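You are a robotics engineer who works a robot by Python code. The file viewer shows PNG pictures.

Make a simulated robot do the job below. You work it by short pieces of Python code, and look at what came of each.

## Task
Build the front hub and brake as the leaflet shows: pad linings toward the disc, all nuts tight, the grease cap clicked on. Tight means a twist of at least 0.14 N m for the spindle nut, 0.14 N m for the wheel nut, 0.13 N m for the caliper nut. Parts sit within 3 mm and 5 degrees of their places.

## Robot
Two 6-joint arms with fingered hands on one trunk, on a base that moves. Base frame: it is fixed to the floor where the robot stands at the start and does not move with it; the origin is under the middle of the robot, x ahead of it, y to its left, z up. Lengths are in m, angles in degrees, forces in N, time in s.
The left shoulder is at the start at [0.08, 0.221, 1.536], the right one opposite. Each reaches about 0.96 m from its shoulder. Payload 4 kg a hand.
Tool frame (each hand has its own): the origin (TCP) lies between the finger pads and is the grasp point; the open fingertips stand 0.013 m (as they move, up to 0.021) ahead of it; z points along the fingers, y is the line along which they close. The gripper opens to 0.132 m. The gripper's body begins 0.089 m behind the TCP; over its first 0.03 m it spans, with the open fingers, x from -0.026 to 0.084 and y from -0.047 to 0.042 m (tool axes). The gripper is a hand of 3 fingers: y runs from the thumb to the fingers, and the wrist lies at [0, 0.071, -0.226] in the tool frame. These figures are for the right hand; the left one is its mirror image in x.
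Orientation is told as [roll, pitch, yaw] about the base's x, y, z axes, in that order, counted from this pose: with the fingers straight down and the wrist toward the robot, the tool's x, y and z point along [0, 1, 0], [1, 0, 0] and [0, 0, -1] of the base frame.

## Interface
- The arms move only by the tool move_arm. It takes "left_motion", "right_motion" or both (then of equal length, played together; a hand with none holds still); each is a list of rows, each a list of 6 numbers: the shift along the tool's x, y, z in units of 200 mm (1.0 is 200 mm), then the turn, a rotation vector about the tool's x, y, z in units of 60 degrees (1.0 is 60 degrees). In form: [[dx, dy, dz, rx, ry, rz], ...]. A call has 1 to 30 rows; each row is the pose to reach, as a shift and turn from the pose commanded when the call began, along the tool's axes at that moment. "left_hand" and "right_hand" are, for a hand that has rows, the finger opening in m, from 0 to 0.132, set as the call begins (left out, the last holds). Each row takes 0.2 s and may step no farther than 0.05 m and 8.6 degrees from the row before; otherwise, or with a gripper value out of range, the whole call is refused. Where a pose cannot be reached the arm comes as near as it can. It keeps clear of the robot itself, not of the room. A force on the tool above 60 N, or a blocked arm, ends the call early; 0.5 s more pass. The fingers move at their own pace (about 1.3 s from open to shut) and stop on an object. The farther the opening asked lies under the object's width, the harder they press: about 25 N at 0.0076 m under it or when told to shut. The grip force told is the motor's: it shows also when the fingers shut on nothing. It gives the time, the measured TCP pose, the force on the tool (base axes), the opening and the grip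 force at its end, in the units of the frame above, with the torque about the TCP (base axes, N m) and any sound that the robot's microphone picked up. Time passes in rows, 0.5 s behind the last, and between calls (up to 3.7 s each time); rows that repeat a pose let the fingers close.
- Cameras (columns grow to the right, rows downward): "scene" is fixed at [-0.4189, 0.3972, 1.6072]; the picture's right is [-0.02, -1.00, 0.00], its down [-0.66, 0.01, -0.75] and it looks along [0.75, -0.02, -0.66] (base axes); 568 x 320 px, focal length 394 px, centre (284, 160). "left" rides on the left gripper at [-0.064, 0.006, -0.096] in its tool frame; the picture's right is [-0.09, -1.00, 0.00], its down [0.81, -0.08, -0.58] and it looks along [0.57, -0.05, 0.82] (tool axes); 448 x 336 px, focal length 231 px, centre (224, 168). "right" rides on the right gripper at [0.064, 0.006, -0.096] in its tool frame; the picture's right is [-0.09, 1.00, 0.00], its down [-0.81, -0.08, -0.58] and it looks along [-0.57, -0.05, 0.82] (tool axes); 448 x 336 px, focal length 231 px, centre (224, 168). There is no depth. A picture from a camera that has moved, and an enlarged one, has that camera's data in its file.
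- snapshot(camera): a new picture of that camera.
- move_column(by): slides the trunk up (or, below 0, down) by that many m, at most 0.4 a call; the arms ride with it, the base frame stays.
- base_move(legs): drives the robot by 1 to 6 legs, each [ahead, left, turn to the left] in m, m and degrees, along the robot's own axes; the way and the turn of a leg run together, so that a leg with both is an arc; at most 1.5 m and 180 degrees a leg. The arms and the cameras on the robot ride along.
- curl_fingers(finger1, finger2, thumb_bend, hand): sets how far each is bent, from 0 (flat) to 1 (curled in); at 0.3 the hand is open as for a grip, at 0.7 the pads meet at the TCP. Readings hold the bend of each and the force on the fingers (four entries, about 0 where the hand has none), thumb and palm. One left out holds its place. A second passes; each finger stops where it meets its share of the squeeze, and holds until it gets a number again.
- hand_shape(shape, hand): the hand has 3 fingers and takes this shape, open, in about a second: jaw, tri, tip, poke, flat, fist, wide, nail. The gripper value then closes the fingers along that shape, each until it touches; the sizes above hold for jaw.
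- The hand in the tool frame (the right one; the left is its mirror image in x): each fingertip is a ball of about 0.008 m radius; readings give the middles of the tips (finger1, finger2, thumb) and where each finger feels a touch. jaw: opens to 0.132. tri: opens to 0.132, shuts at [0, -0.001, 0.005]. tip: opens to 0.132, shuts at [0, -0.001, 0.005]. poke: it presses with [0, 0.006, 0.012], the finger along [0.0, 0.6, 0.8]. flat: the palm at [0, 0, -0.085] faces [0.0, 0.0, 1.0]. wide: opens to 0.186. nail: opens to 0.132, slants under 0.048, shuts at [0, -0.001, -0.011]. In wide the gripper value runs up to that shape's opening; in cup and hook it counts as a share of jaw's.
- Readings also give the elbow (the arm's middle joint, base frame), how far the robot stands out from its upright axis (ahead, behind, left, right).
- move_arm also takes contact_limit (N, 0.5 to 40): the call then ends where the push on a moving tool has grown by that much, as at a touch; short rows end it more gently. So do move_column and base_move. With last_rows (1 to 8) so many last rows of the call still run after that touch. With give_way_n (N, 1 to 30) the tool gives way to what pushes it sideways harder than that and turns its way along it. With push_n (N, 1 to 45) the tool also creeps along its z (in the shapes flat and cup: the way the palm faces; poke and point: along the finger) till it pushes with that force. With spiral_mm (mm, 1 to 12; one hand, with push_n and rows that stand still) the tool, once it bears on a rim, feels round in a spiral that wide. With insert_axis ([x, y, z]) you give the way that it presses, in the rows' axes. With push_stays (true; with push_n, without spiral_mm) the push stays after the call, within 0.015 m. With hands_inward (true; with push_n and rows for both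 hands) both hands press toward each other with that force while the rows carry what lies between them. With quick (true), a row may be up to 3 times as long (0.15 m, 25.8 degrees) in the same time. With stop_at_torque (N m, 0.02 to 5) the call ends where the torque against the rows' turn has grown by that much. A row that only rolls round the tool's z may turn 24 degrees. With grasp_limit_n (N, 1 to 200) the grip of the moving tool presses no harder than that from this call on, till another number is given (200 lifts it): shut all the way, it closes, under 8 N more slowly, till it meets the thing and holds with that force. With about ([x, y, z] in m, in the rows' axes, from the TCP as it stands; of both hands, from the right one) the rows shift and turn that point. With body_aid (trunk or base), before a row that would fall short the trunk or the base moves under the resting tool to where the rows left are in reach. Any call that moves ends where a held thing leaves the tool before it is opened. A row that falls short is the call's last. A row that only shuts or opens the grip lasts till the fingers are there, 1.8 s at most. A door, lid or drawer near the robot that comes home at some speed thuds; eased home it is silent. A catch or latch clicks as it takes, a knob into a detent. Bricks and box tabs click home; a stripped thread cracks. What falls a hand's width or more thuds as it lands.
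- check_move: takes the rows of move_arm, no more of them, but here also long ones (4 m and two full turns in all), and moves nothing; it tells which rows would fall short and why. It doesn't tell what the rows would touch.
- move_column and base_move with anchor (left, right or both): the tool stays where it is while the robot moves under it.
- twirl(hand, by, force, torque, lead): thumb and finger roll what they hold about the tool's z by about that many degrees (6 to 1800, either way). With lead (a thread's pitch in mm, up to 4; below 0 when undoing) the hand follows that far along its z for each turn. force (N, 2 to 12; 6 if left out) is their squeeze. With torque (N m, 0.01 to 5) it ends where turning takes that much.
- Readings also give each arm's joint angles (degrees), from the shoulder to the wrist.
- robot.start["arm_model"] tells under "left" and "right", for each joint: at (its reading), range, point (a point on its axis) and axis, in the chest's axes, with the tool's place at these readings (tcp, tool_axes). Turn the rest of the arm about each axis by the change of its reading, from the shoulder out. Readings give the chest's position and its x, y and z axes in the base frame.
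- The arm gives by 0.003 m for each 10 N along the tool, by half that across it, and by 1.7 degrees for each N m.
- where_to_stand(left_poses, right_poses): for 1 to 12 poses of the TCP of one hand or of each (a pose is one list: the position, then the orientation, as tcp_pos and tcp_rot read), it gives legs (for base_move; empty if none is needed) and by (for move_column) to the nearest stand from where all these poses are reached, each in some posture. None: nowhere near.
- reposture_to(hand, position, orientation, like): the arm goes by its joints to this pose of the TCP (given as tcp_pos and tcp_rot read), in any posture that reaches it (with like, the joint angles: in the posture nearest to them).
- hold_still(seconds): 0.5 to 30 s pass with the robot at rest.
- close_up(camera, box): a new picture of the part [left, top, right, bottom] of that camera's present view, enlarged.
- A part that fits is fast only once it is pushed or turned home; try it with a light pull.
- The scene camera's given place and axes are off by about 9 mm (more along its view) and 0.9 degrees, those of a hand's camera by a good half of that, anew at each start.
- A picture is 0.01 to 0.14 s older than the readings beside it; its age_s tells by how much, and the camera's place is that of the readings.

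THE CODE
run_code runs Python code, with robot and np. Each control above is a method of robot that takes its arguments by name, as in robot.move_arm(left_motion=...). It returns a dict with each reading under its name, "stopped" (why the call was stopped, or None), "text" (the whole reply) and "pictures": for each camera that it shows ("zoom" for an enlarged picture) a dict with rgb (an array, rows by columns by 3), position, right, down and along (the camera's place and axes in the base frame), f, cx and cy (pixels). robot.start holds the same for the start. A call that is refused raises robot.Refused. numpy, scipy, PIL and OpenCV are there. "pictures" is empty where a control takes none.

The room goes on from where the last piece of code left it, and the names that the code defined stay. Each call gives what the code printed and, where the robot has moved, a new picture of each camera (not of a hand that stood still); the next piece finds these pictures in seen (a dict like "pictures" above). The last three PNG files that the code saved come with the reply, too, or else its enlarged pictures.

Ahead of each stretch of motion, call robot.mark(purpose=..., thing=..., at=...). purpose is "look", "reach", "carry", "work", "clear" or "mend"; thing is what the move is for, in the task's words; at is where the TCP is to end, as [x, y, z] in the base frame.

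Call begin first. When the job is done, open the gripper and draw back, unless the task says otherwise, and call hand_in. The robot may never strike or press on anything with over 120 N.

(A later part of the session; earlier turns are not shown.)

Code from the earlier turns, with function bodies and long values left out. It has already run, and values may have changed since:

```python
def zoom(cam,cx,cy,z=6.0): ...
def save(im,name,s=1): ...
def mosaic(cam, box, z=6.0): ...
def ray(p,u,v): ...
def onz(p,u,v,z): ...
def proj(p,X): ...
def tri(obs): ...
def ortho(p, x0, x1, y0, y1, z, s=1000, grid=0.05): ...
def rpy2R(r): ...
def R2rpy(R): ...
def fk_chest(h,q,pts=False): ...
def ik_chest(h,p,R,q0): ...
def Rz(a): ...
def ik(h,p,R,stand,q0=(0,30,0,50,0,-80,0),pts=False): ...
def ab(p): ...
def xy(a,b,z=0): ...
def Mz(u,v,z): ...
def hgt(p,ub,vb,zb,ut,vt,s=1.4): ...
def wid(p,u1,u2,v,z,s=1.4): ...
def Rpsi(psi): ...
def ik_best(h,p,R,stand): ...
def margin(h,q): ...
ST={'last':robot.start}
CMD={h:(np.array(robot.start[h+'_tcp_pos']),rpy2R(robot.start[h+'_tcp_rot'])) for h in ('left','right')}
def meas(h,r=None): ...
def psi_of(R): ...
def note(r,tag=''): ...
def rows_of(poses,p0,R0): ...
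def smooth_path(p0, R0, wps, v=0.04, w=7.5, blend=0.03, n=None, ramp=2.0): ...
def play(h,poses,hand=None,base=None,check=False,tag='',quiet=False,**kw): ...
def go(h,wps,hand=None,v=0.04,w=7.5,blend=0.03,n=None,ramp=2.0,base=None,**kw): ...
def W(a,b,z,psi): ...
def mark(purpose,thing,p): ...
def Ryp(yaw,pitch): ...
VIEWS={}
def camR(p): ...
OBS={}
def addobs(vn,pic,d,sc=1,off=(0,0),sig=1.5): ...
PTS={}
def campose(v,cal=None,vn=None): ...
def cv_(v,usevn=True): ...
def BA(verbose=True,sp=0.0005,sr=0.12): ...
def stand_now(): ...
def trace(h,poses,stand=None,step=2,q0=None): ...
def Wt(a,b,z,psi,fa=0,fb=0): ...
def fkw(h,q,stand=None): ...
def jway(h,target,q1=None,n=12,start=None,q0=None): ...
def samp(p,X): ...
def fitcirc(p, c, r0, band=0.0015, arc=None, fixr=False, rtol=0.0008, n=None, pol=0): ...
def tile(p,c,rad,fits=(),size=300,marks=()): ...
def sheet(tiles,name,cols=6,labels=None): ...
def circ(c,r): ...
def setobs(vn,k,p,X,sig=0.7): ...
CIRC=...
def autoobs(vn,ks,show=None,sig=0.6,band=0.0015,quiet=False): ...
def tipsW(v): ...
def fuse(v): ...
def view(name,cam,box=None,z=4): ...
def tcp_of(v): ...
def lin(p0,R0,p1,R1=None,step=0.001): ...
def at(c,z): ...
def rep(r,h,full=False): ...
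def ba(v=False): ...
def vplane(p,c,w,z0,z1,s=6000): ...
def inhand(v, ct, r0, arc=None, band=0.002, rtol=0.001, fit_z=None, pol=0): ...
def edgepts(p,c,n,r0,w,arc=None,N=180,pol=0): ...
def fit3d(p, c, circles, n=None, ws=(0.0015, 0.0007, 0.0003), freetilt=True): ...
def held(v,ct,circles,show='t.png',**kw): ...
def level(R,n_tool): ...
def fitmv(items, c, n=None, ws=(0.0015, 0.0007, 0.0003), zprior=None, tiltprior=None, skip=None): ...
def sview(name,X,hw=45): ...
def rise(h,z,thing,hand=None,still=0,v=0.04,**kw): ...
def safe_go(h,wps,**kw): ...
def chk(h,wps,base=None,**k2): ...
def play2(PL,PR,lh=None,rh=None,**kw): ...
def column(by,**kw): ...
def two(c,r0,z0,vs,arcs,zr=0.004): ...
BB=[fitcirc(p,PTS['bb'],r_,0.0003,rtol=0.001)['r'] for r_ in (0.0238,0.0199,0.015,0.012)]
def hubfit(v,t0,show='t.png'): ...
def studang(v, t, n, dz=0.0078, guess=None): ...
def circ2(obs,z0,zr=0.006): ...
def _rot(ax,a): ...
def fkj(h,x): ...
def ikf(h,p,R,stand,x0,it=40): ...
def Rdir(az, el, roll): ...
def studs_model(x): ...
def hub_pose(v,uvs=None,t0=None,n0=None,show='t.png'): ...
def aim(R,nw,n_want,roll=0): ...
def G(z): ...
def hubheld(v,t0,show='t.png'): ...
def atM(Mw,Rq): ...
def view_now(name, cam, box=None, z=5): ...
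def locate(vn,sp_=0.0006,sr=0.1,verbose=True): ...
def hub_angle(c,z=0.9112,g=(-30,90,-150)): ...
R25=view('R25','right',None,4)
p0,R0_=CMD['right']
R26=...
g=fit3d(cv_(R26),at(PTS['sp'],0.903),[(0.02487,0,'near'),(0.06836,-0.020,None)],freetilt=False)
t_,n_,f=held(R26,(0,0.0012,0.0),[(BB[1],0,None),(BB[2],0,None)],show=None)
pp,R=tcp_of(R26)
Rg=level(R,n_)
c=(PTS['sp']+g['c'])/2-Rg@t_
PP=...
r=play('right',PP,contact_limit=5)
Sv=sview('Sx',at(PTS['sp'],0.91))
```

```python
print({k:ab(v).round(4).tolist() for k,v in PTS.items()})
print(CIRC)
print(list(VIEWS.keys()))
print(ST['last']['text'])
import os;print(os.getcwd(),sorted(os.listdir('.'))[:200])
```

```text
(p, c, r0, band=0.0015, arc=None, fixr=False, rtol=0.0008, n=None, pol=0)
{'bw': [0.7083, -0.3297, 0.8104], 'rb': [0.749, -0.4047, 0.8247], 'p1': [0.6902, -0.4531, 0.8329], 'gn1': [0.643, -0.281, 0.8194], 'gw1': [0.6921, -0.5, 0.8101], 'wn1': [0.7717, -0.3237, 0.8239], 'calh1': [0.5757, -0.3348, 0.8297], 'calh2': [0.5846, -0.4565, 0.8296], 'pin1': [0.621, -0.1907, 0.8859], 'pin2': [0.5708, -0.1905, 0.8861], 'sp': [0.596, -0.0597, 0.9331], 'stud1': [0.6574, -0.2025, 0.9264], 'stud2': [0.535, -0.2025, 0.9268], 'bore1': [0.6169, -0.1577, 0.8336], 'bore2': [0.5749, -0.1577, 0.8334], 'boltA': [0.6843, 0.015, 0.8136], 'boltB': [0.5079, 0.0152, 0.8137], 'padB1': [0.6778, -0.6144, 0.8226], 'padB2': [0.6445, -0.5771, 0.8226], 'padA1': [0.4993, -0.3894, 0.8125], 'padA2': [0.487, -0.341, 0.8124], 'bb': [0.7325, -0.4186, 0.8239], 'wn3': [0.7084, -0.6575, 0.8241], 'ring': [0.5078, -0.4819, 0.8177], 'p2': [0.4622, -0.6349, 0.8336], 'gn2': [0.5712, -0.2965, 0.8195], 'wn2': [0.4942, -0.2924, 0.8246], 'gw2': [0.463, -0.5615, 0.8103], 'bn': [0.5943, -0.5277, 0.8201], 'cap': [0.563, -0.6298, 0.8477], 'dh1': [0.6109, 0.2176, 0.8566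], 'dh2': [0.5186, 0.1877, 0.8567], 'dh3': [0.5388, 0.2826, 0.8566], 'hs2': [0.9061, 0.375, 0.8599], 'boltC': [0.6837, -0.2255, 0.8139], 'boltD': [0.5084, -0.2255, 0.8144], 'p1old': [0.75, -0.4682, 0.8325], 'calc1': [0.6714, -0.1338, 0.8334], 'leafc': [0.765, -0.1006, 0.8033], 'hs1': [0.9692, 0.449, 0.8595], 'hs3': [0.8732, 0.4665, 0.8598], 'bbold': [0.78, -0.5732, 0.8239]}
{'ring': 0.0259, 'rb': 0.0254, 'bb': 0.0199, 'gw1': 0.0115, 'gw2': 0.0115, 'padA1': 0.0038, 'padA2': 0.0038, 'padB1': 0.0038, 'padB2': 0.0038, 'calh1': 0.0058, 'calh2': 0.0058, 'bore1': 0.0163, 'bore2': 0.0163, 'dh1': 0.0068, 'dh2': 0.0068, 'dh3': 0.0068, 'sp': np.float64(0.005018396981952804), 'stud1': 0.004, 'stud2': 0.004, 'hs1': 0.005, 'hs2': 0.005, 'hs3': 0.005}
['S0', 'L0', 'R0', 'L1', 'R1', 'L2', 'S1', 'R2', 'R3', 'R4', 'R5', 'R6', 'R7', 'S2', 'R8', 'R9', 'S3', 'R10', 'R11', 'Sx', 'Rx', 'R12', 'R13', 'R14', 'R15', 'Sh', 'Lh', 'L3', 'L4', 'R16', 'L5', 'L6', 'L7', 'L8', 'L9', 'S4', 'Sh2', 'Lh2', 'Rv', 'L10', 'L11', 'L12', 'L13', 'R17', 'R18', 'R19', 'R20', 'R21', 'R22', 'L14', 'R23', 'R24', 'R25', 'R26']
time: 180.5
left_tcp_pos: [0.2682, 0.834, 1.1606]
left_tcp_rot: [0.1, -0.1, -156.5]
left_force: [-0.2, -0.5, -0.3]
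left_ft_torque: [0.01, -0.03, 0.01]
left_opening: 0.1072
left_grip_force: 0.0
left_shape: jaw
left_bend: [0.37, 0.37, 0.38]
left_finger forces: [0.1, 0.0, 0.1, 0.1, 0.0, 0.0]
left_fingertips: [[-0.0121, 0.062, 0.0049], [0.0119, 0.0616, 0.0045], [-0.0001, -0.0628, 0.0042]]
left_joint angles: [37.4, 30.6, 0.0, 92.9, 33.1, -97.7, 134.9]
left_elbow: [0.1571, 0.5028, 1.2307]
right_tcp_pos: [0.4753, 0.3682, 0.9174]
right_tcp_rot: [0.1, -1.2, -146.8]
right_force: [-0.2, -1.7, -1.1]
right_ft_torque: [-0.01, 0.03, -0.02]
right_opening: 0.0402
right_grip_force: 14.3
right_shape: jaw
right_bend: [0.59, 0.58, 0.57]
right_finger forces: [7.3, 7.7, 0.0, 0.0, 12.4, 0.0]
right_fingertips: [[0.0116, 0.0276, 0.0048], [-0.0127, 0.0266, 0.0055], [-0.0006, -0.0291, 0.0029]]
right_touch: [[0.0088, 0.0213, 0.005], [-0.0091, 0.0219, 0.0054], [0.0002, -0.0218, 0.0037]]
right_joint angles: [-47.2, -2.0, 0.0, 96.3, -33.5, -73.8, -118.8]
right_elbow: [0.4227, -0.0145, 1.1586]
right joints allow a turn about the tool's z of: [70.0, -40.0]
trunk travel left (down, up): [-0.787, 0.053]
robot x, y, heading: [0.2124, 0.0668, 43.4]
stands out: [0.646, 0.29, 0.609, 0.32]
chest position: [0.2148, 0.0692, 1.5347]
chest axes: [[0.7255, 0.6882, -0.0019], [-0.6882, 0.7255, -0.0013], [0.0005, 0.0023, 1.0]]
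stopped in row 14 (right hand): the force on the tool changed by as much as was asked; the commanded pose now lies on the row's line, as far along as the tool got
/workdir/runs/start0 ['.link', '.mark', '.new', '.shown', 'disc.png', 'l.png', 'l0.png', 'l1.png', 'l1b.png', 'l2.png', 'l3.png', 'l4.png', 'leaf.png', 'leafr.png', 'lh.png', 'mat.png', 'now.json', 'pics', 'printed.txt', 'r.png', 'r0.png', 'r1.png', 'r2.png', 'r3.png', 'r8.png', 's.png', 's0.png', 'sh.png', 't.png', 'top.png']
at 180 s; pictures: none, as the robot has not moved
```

View /workdir/runs/start0/leafr.png

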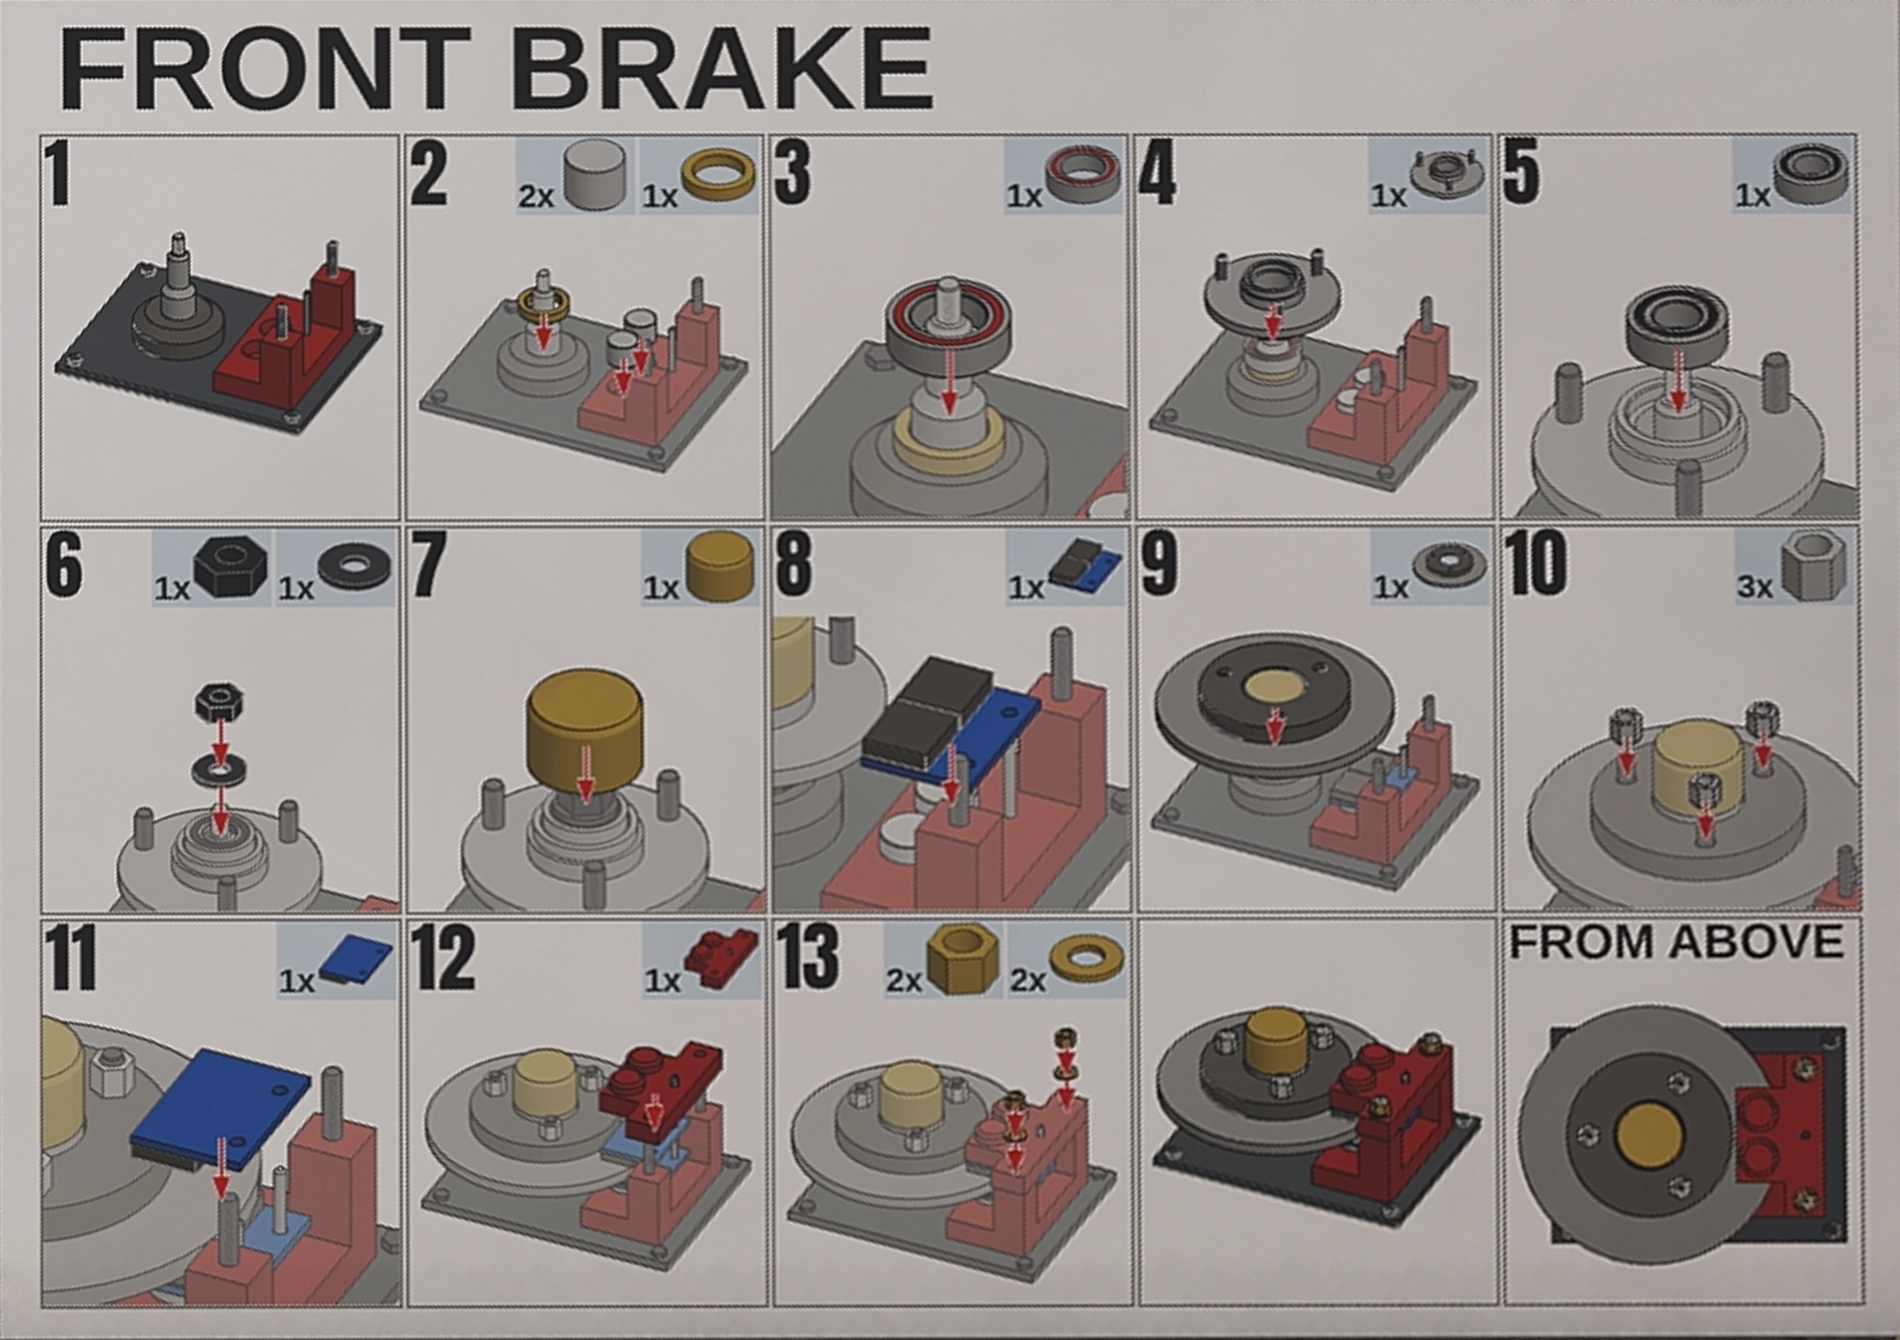

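```python
s=robot.snapshot(camera='scene')['pictures']['scene'];save(s,'s.png',2)
r=robot.snapshot(camera='right')['pictures']['right'];save(r,'r.png',2)
l=robot.snapshot(camera='left')['pictures']['left'];save(l,'l.png',2)
```

```text
at 180 s; pictures: s.png, r.png, l.png
```

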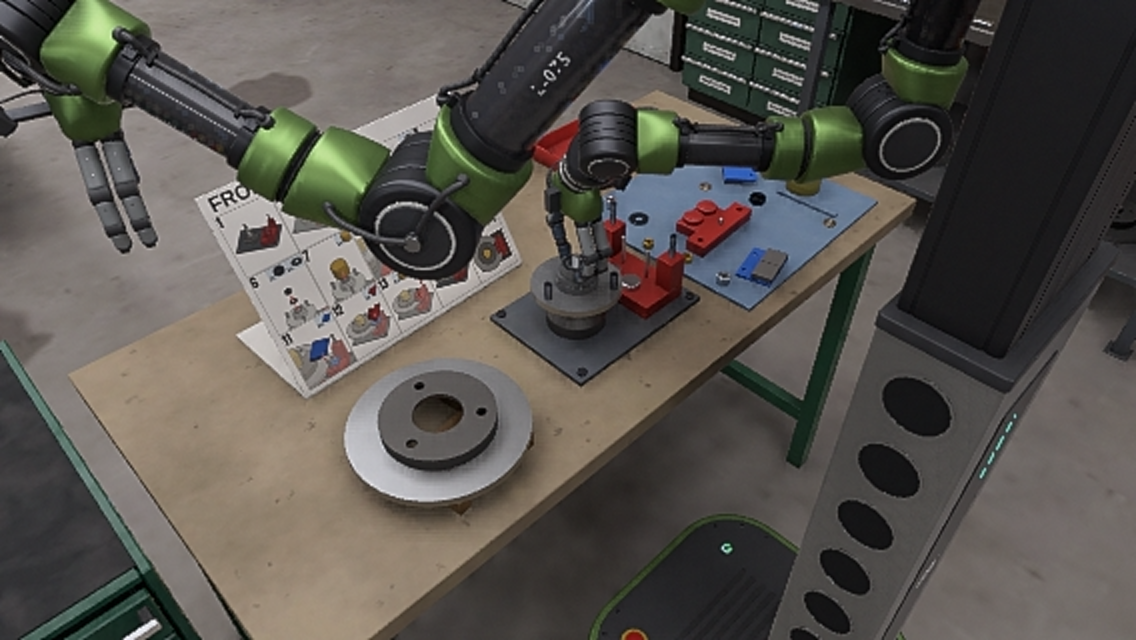

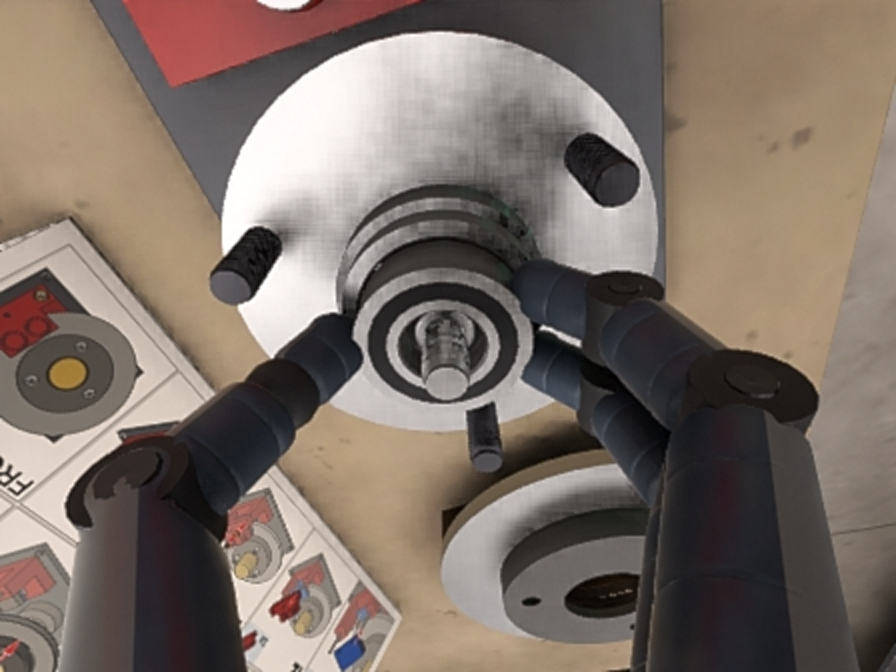

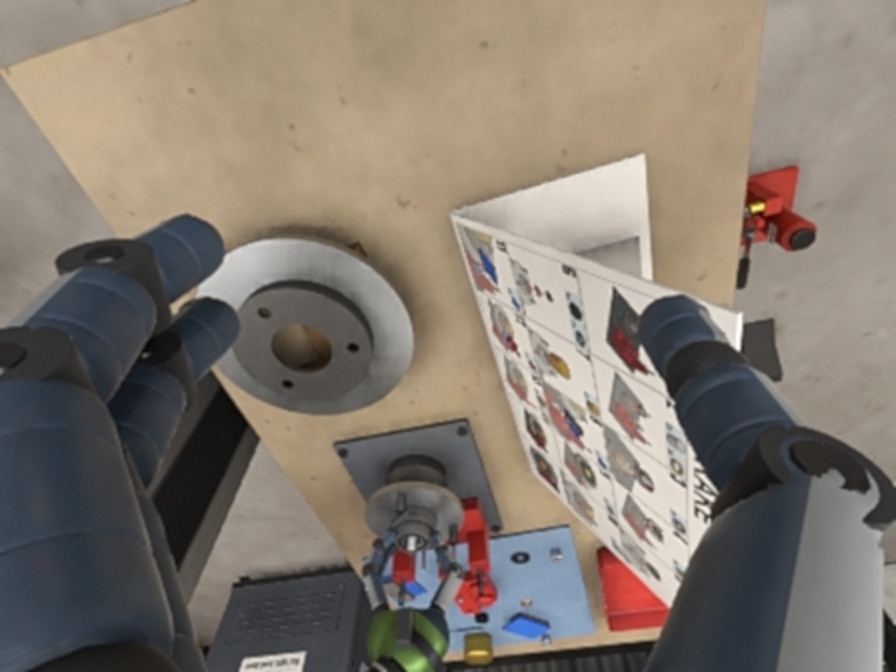

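```python
p0,R0=CMD['right']
mark('clear','outer bearing',at(p0,p0[2]+0.004))
r=play('right',[(p0,R0)]*2+[(at(p0,p0[2]+0.002),R0),(at(p0,p0[2]+0.004),R0)],hand=0.056)
v=view('R27','right',[140,90,310,240],5);c=cv_(v)
f=fit3d(c,at(PTS['sp'],0.911),[(BB[1]/1000 if BB[1]>1 else BB[1],0,None),(BB[2]/1000 if BB[2]>1 else BB[2],0,'near')],ws=(0.002,0.001,0.0004))
print(ab(f['c']),ab(f['n']),f['inl'])
save(tile(c,f['c'],0.035,f['fits'],800),'t.png')
```

```text
t=182.5 right ab [ 0.5978 -0.0608  0.9221] psi 169.6 tilt [-1.1  0.1] F [ 0.6  0.3 -0.2] T [ 0.007  0.021 -0.02 ] open 0.056 grip 0.0
   tips [[0.0121, 0.0361, 0.0047], [-0.0127, 0.036, 0.0041], [-0.0001, -0.0369, 0.0036]] ff [0.1, 0.0, 0.0, 0.0, 0.1, 0.1] q [-47.1, -2.1, 0.0, 96.9, -33.5, -74.2, -119.1]
[ 0.5946 -0.0661  0.9215] [0.0163 0.2203 0.9753] 0.5611510791366906
at 183 s; pictures: scene, right, t.png
```

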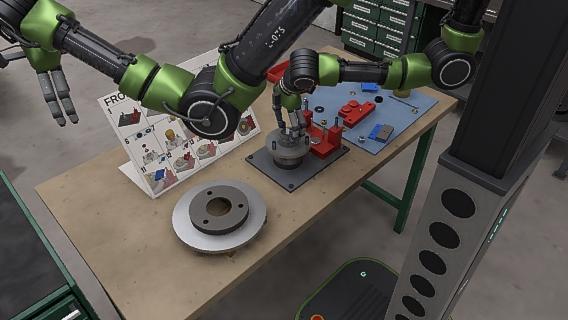

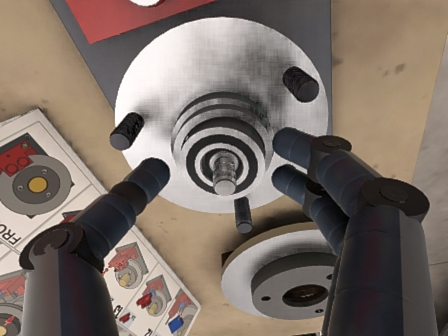

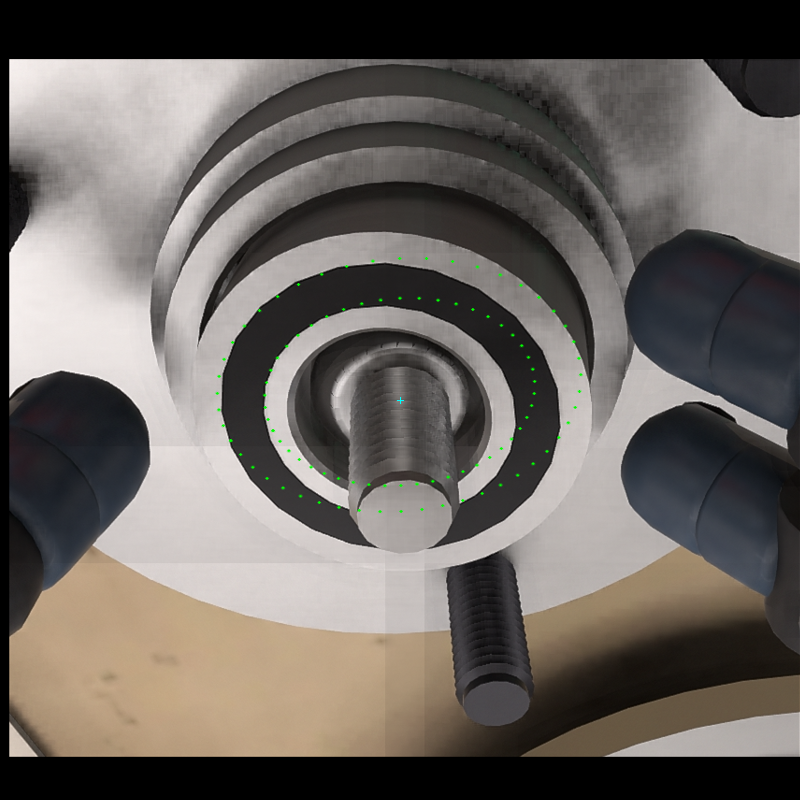

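```python
print(BB)
v=view('R27','right',None,4);c=cv_(v)
autoobs('R27',['sp'])
for z0 in (0.913,0.915,0.917):
    f=fit3d(c,at(PTS['sp'],z0)+xy(0.001,0),[(BB[1],0,None),(BB[2],0,'near'),(BB[0],0,'near')],ws=(0.001,0.0006,0.0003))
    print(ab(f['c']),ab(f['n']),f['inl'])
g=fit3d(c,at(PTS['sp'],0.903),[(0.02904,0,'near'),(0.06836,-0.020,None)],ws=(0.002,0.001,0.0004))
print('hub',ab(g['c']),ab(g['n']),g['inl'])
save(tile(c,f['c'],0.035,f['fits']+g['fits'],800),'t.png')
sv=sview('Sx',at(PTS['sp'],0.9),20);save(sv,'s.png',3)
```

```text
[np.float64(0.023452680201376374), np.float64(0.01976317131903018), np.float64(0.014741279463792079), np.float64(0.011981791091654622)]
R27 sp [0.37 0.3  0.  ] 4.97 0.99 0.4 
[ 0.5976 -0.0604  0.916 ] [ 0.1111 -0.0602  0.992 ] 0.9938398357289527
[ 0.5976 -0.0604  0.916 ] [ 0.1111 -0.0603  0.992 ] 0.9938398357289527
[ 0.5976 -0.0604  0.916 ] [ 0.1111 -0.0602  0.992 ] 0.9917864476386037
hub [ 0.5966 -0.0593  0.9034] [ 0.0003 -0.0018  1.    ] 0.9304635761589404
at 183 s; pictures: t.png, s.png
```

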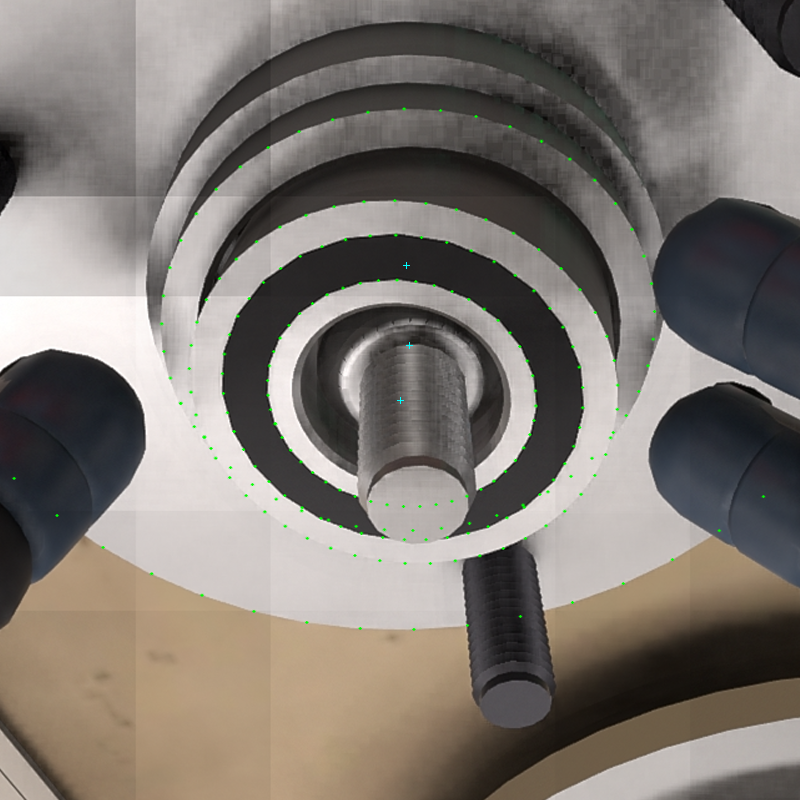

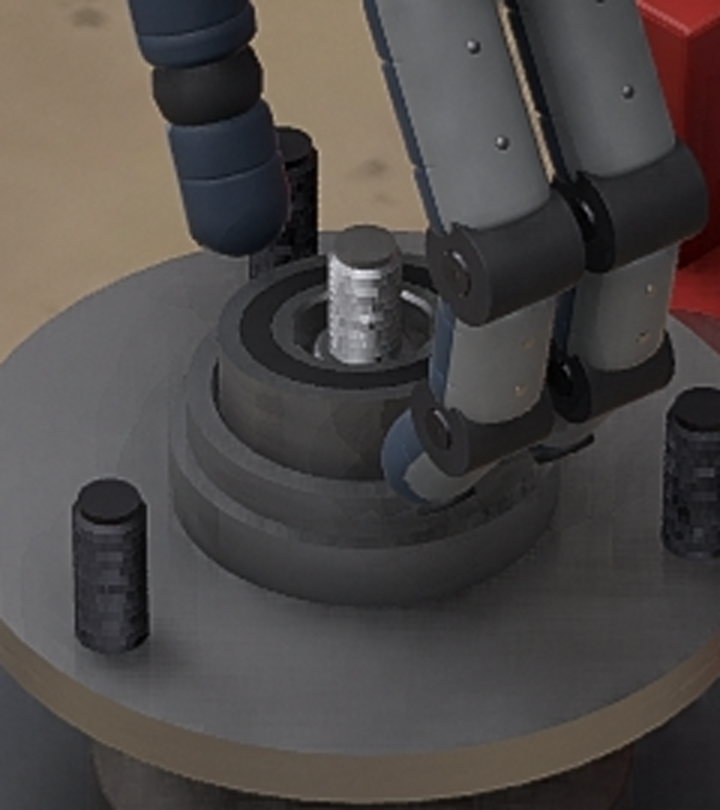

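```python
p0,R0=CMD['right'];S=PTS['sp']
Rl=Rpsi(168)
pa=at(S,0.938)+xy(0.0,0.0)
mark('work','outer bearing',at(pa,0.9255))
r=play('right',smooth_path(p0,R0,[(pa,Rl)],n=3,ramp=1),quiet=True)
r=play('right',[(pa,Rl)]*2+lin(pa,Rl,at(pa,0.922),step=0.0015),hand=0.022,contact_limit=6)
v=view_now('R28','right',[130,70,320,250],5);c=cv_(v)
for z0 in (0.911,0.914):
    f=fit3d(c,at(PTS['sp'],z0),[(BB[1],0,'near'),(BB[2],0,'near'),(BB[0],0,'near')],ws=(0.001,0.0006,0.0003))
    print(ab(f['c']),ab(f['n']),f['inl'])
save(tile(c,f['c'],0.035,f['fits'],800),'t.png')
```

```text
t=188.0 right ab [ 0.5962 -0.0598  0.9269] psi 168.0 tilt [-0.2   0.04] F [ 0.3  0.3 -0.7] T [-0.007 -0.007 -0.01 ] open 0.023 grip 0.1
   tips [[0.0123, 0.0187, 0.0055], [-0.0126, 0.0188, 0.0044], [0.0003, -0.0201, 0.0041]] ff [0.0, 0.0, 0.1, 0.0, 0.3, 0.0] q [-48.0, -2.1, 0.0, 97.7, -34.9, -75.8, -117.2]
   >> stopped in row 13 (right hand): the force on the tool changed by as much as was asked; the commanded pose now lies on the row's line, as far along as the tool got
[ 0.5961 -0.0603  0.9122] [ 0.0014 -0.0031  1.    ] 0.9369627507163324
[ 0.5961 -0.0604  0.9123] [ 0.0026 -0.0031  1.    ] 0.9476744186046512
at 188 s; pictures: scene, right, t.png
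```

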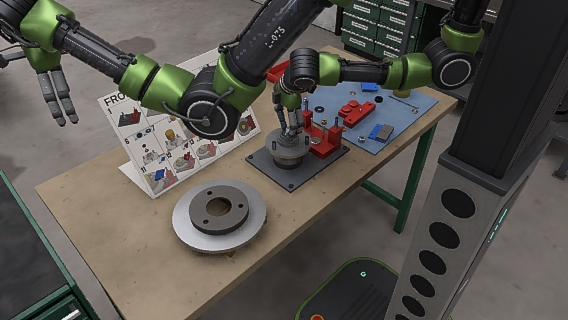

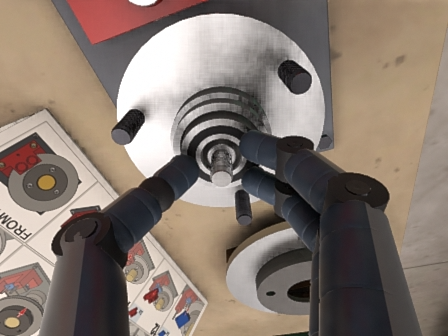

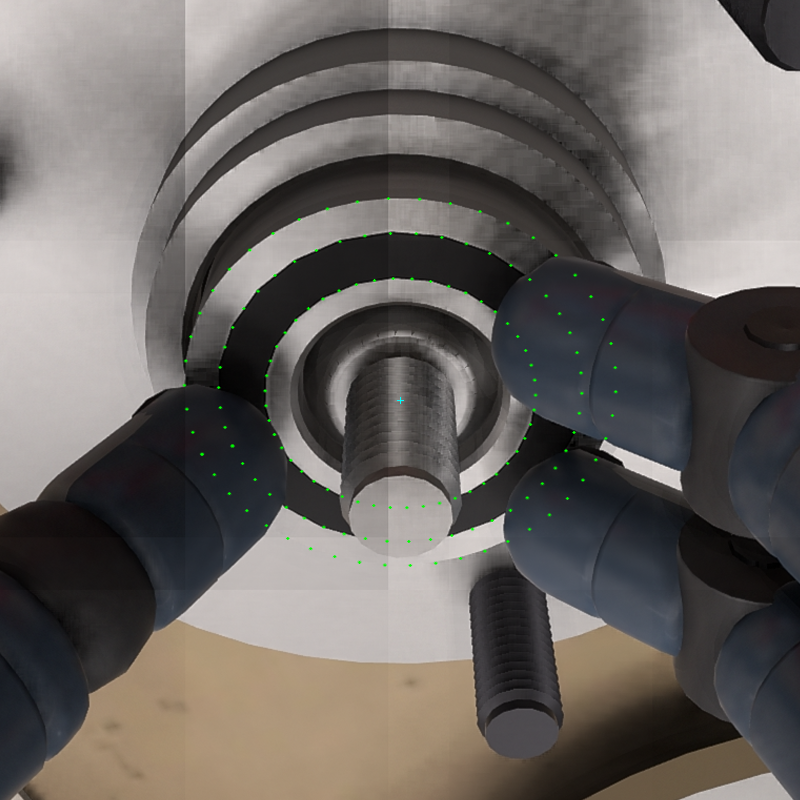

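```python
p0,R0=CMD['right']
g=fit3d(c,at(PTS['sp'],0.903),[(0.02904,0,'near'),(0.06836,-0.020,None)],ws=(0.002,0.001,0.0004))
print('hub',ab(g['c']),ab(g['n']),g['inl'])
r=play('right',lin(p0,R0,at(p0,p0[2]-0.008),step=0.002),contact_limit=18)
v=view_now('R29','right',None,4);c=cv_(v)
f=fit3d(c,at(PTS['sp'],0.912),[(BB[1],0,'near'),(BB[2],0,'near'),(BB[0],0,'near')],ws=(0.001,0.0006,0.0003))
g=fit3d(c,at(PTS['sp'],0.903),[(0.02904,0,'near'),(0.06836,-0.020,None)],ws=(0.002,0.001,0.0004))
print(ab(f['c']),ab(f['n']),f['inl']);print('hub',ab(g['c']),ab(g['n']),g['inl'])
Q=hub_angle(c)
save(tile(c,f['c'],0.035,f['fits'],800),'t.png')
```

```text
hub [ 0.5964 -0.06    0.903 ] [0.0002 0.0008 1.    ] 0.84375
t=189.8 right ab [ 0.5966 -0.0599  0.9271] psi 167.9 tilt [0.41 0.01] F [-0.9  0.3  3.8] T [-0.029  0.042  0.01 ] open 0.0204 grip 0.0
   tips [[0.012, 0.0185, 0.0066], [-0.012, 0.018, 0.0062], [0.0001, -0.0199, 0.0048]] ff [1.9, 1.2, 0.1, 0.1, 0.7, 0.1] q [-48.3, -2.3, 0.0, 97.8, -35.6, -75.5, -116.7]
   >> right_touch: [[0.0122, 0.018, 0.0151], [-0.0103, 0.0185, 0.0151], [0.0008, -0.0219, 0.0147]]
   >> stopped in row 4 (right hand): the force on the tool changed by as much as was asked; the commanded pose now lies on the row's line, as far along as the tool got
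[ 0.5966 -0.0597  0.9135] [ 0.002  -0.0062  1.    ] 0.9771428571428571
hub [ 0.5969 -0.0593  0.9041] [ 0.0003 -0.0028  1.    ] 0.952755905511811
studs [(np.float64(-30.86), np.float64(0.97)), (np.float64(89.18), np.float64(0.98)), (np.float64(-150.78), np.float64(0.94))] centre [  1.06   1.22 -21.93]
at 190 s; pictures: scene, t.png
```

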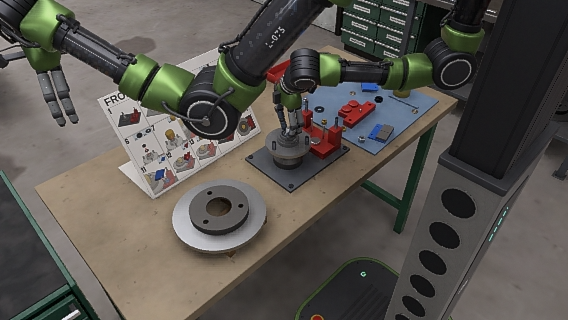

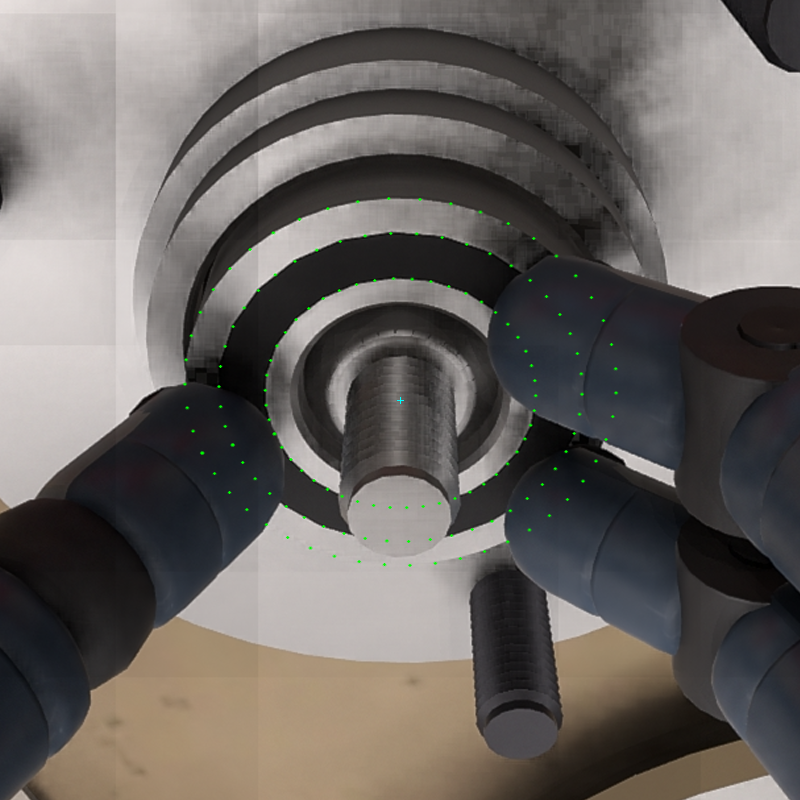

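```python
p0,R0=CMD['right'];B=ab(PTS['bw'])
wps=[(at(p0,0.972),Rpsi(166)),W(0.675,-0.25,0.968,128),W(B[0],B[1],0.915,112),W(B[0],B[1],0.878,110)]
mark('reach','black washer',xy(B[0],B[1],0.822))
r=safe_go('right',wps,hand=0.046)
r=note(robot.hand_shape(shape='nail',hand='right'));rep(r,'right')
v=view('R30','right');c=cv_(v)
save(c,'r.png',0.6)
```

```text
t=192.7 right ab [ 0.7083 -0.3279  0.8777] psi 110.2 tilt [-0.35  0.08] F [ 0.  -0.1 -0.2] T [ 0.    -0.014  0.02 ] open 0.0455 grip 0.0
   tips [[0.0118, 0.0315, 0.0042], [-0.0131, 0.031, 0.0062], [-0.0006, -0.0315, 0.004]] ff [0.0, 0.1, 0.0, 0.1, 0.0, 0.1] q [-8.0, 4.5, 0.0, 81.8, -39.5, -79.4, -97.2]
t=193.6 right ab [ 0.7084 -0.3277  0.8776] psi 110.3 tilt [-0.26  0.12] F [ 0.1 -0.1  0.7] T [ 0.008 -0.035  0.03 ] open 0.1303 grip 0.0
   tips [[0.0114, 0.0732, 0.0054], [-0.0115, 0.0719, 0.0053], [0.0, -0.0722, 0.0046]] ff [0.0, 0.1, 0.0, 0.1, 0.0, 0.1] q [-8.1, 4.5, 0.0, 81.8, -39.5, -79.4, -97.2]
at 194 s; pictures: scene, right, r.png
```

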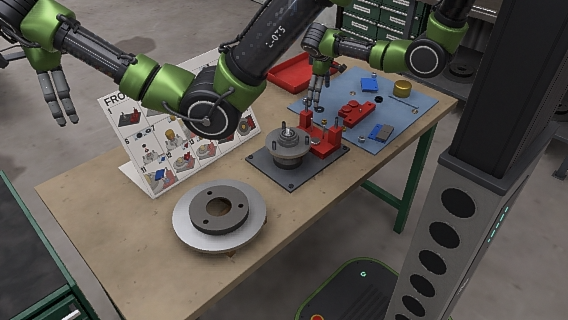

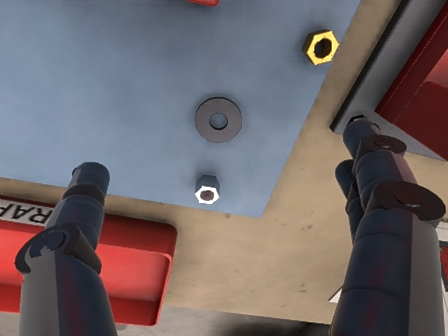

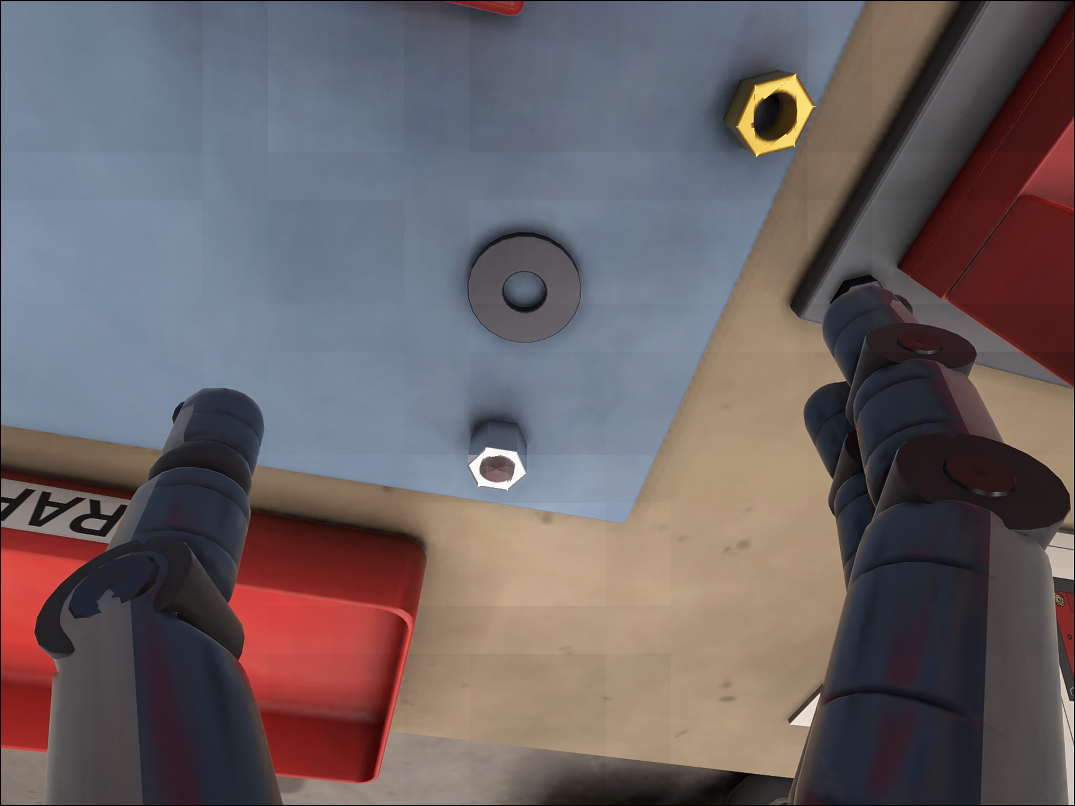

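```python
f1=fitcirc(c,PTS['bw'],0.018,0.002,arc='far',rtol=0.001);f2=fitcirc(c,PTS['bw'],0.007,0.002,arc='near',rtol=0.001)
for f in (f1,f2): print((ab(f['c']-PTS['bw'])*1000).round(2),f['r'],f['frac'],f['rms'])
p,R=tcp_of(v);print(ab(p),ab(CMD['right'][0]),ab(meas('right')[0]))
z=cv_(view('Rx','right',[170,20,350,215],6))
sheet([tile(z,PTS['bw'],0.02,[f1,f2],400),tile(z,PTS['wn1'],0.016,[],400),tile(z,PTS['gn1'],0.016,[],400)],'t.png')
```

```text
[0.75 0.74 0.  ] 0.018173807767691938 0.9777777777777777 0.24437374670717324
[1.13 0.98 0.  ] 0.007250635416954568 0.9722222222222222 0.7845371997062034
[ 0.7081 -0.3276  0.8781] [ 0.7083 -0.3297  0.878 ] [ 0.7084 -0.3277  0.8776]
at 194 s; pictures: t.png
```

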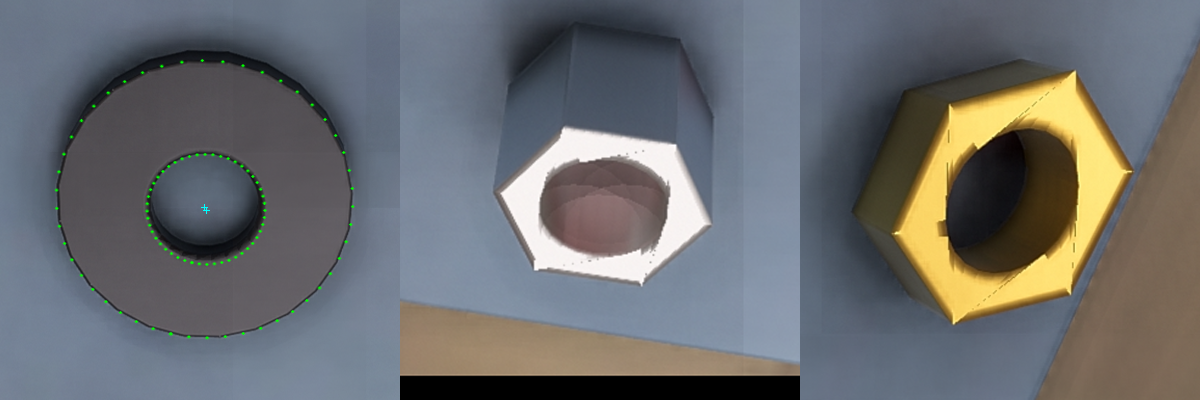

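```python
CMD['right']=tcp_of(v);p0,R0=CMD['right']
Rg=Rpsi(110);C=f1['c']-Rg[:,1]*0.001
mark('reach','black washer',at(C,0.8215))
r=play('right',smooth_path(p0,R0,[(at(C,0.850),Rg),(at(C,0.826),Rg)],v=0.012,blend=0.01,ramp=1.5),hand=0.046)
v=view('R31','right',[120,90,330,260],5);c=cv_(v)
f1=fitcirc(c,C,0.01817,0.002,arc='far',fixr=True);p,R=tcp_of(v);print('in tool',(R.T@(f1['c']-p)*1000).round(2),f1['frac'])
save(c,'r.png')
```

```text
t=195.5 right ab [ 0.7097 -0.3315  0.8238] psi 109.8 tilt [-0.26  0.12] F [ 0.5 -0.5 -0.6] T [ 0.029 -0.013  0.02 ] open 0.0459 grip 0.0
   tips [[0.012, 0.0319, -0.0101], [-0.0123, 0.0304, -0.0103], [0.0002, -0.0319, -0.0108]] ff [0.0, 0.1, 0.1, 0.0, 0.0, 0.1] q [-7.6, 7.2, 0.0, 69.3, -41.2, -71.9, -90.7]
in tool [-0.12  2.22 13.62] 1.0
at 195 s; pictures: scene, right, r.png
```

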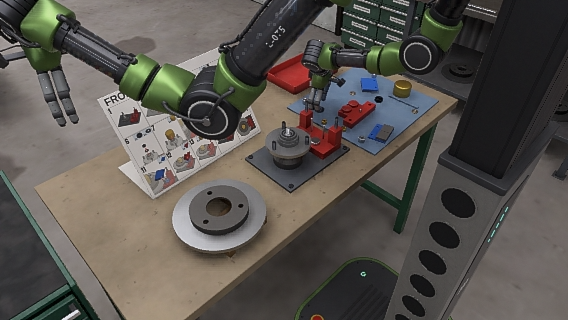

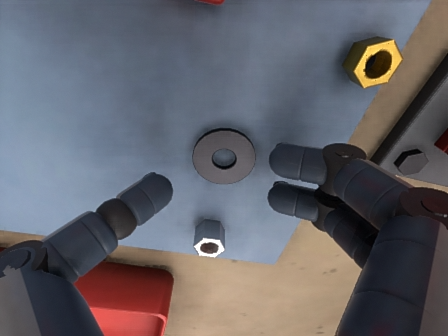

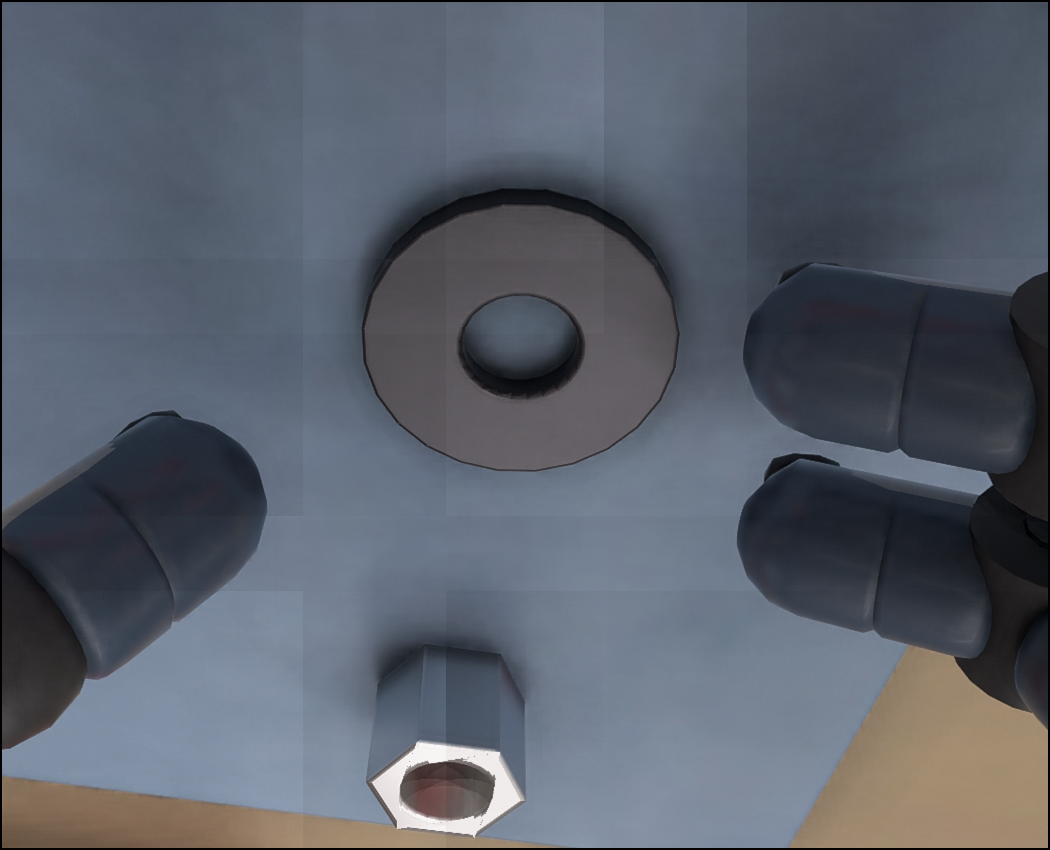

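```python
CMD['right']=tcp_of(v);p0,R0=CMD['right']
mark('reach','black washer',at(p0,0.807))
r=play('right',lin(p0,R0,at(p0,0.8125),step=0.004)+lin(at(p0,0.8125),R0,at(p0,0.803),step=0.0015),contact_limit=2.5)
v=view_now('R32','right',[120,90,330,260],5);c=cv_(v)
f1=fitcirc(c,C,0.01817,0.002,arc='far',fixr=True);p,R=tcp_of(v);print('in tool',(R.T@(f1['c']-p)*1000).round(2),f1['frac'],ab(p))
save(c,'r.png')
```

```text
t=197.9 right ab [ 0.7105 -0.3322  0.807 ] psi 109.8 tilt [-0.26  0.12] F [-0.5 -0.1 -0.1] T [-0.021 -0.008  0.   ] open 0.0457 grip 0.0
   tips [[0.0115, 0.0316, -0.0106], [-0.0123, 0.0304, -0.0103], [0.0001, -0.0321, -0.0121]] ff [0.0, 0.1, 0.0, 0.0, 0.3, 0.1] q [-7.6, 8.3, 0.0, 64.9, -42.0, -69.5, -88.4]
   >> stopped in row 10 (right hand): the force on the tool changed by as much as was asked; the commanded pose now lies on the row's line, as far along as the tool got
in tool [-0.99  2.31 -1.45] 0.8666666666666667 [ 0.7113 -0.3305  0.8089]
at 198 s; pictures: scene, right, r.png
```

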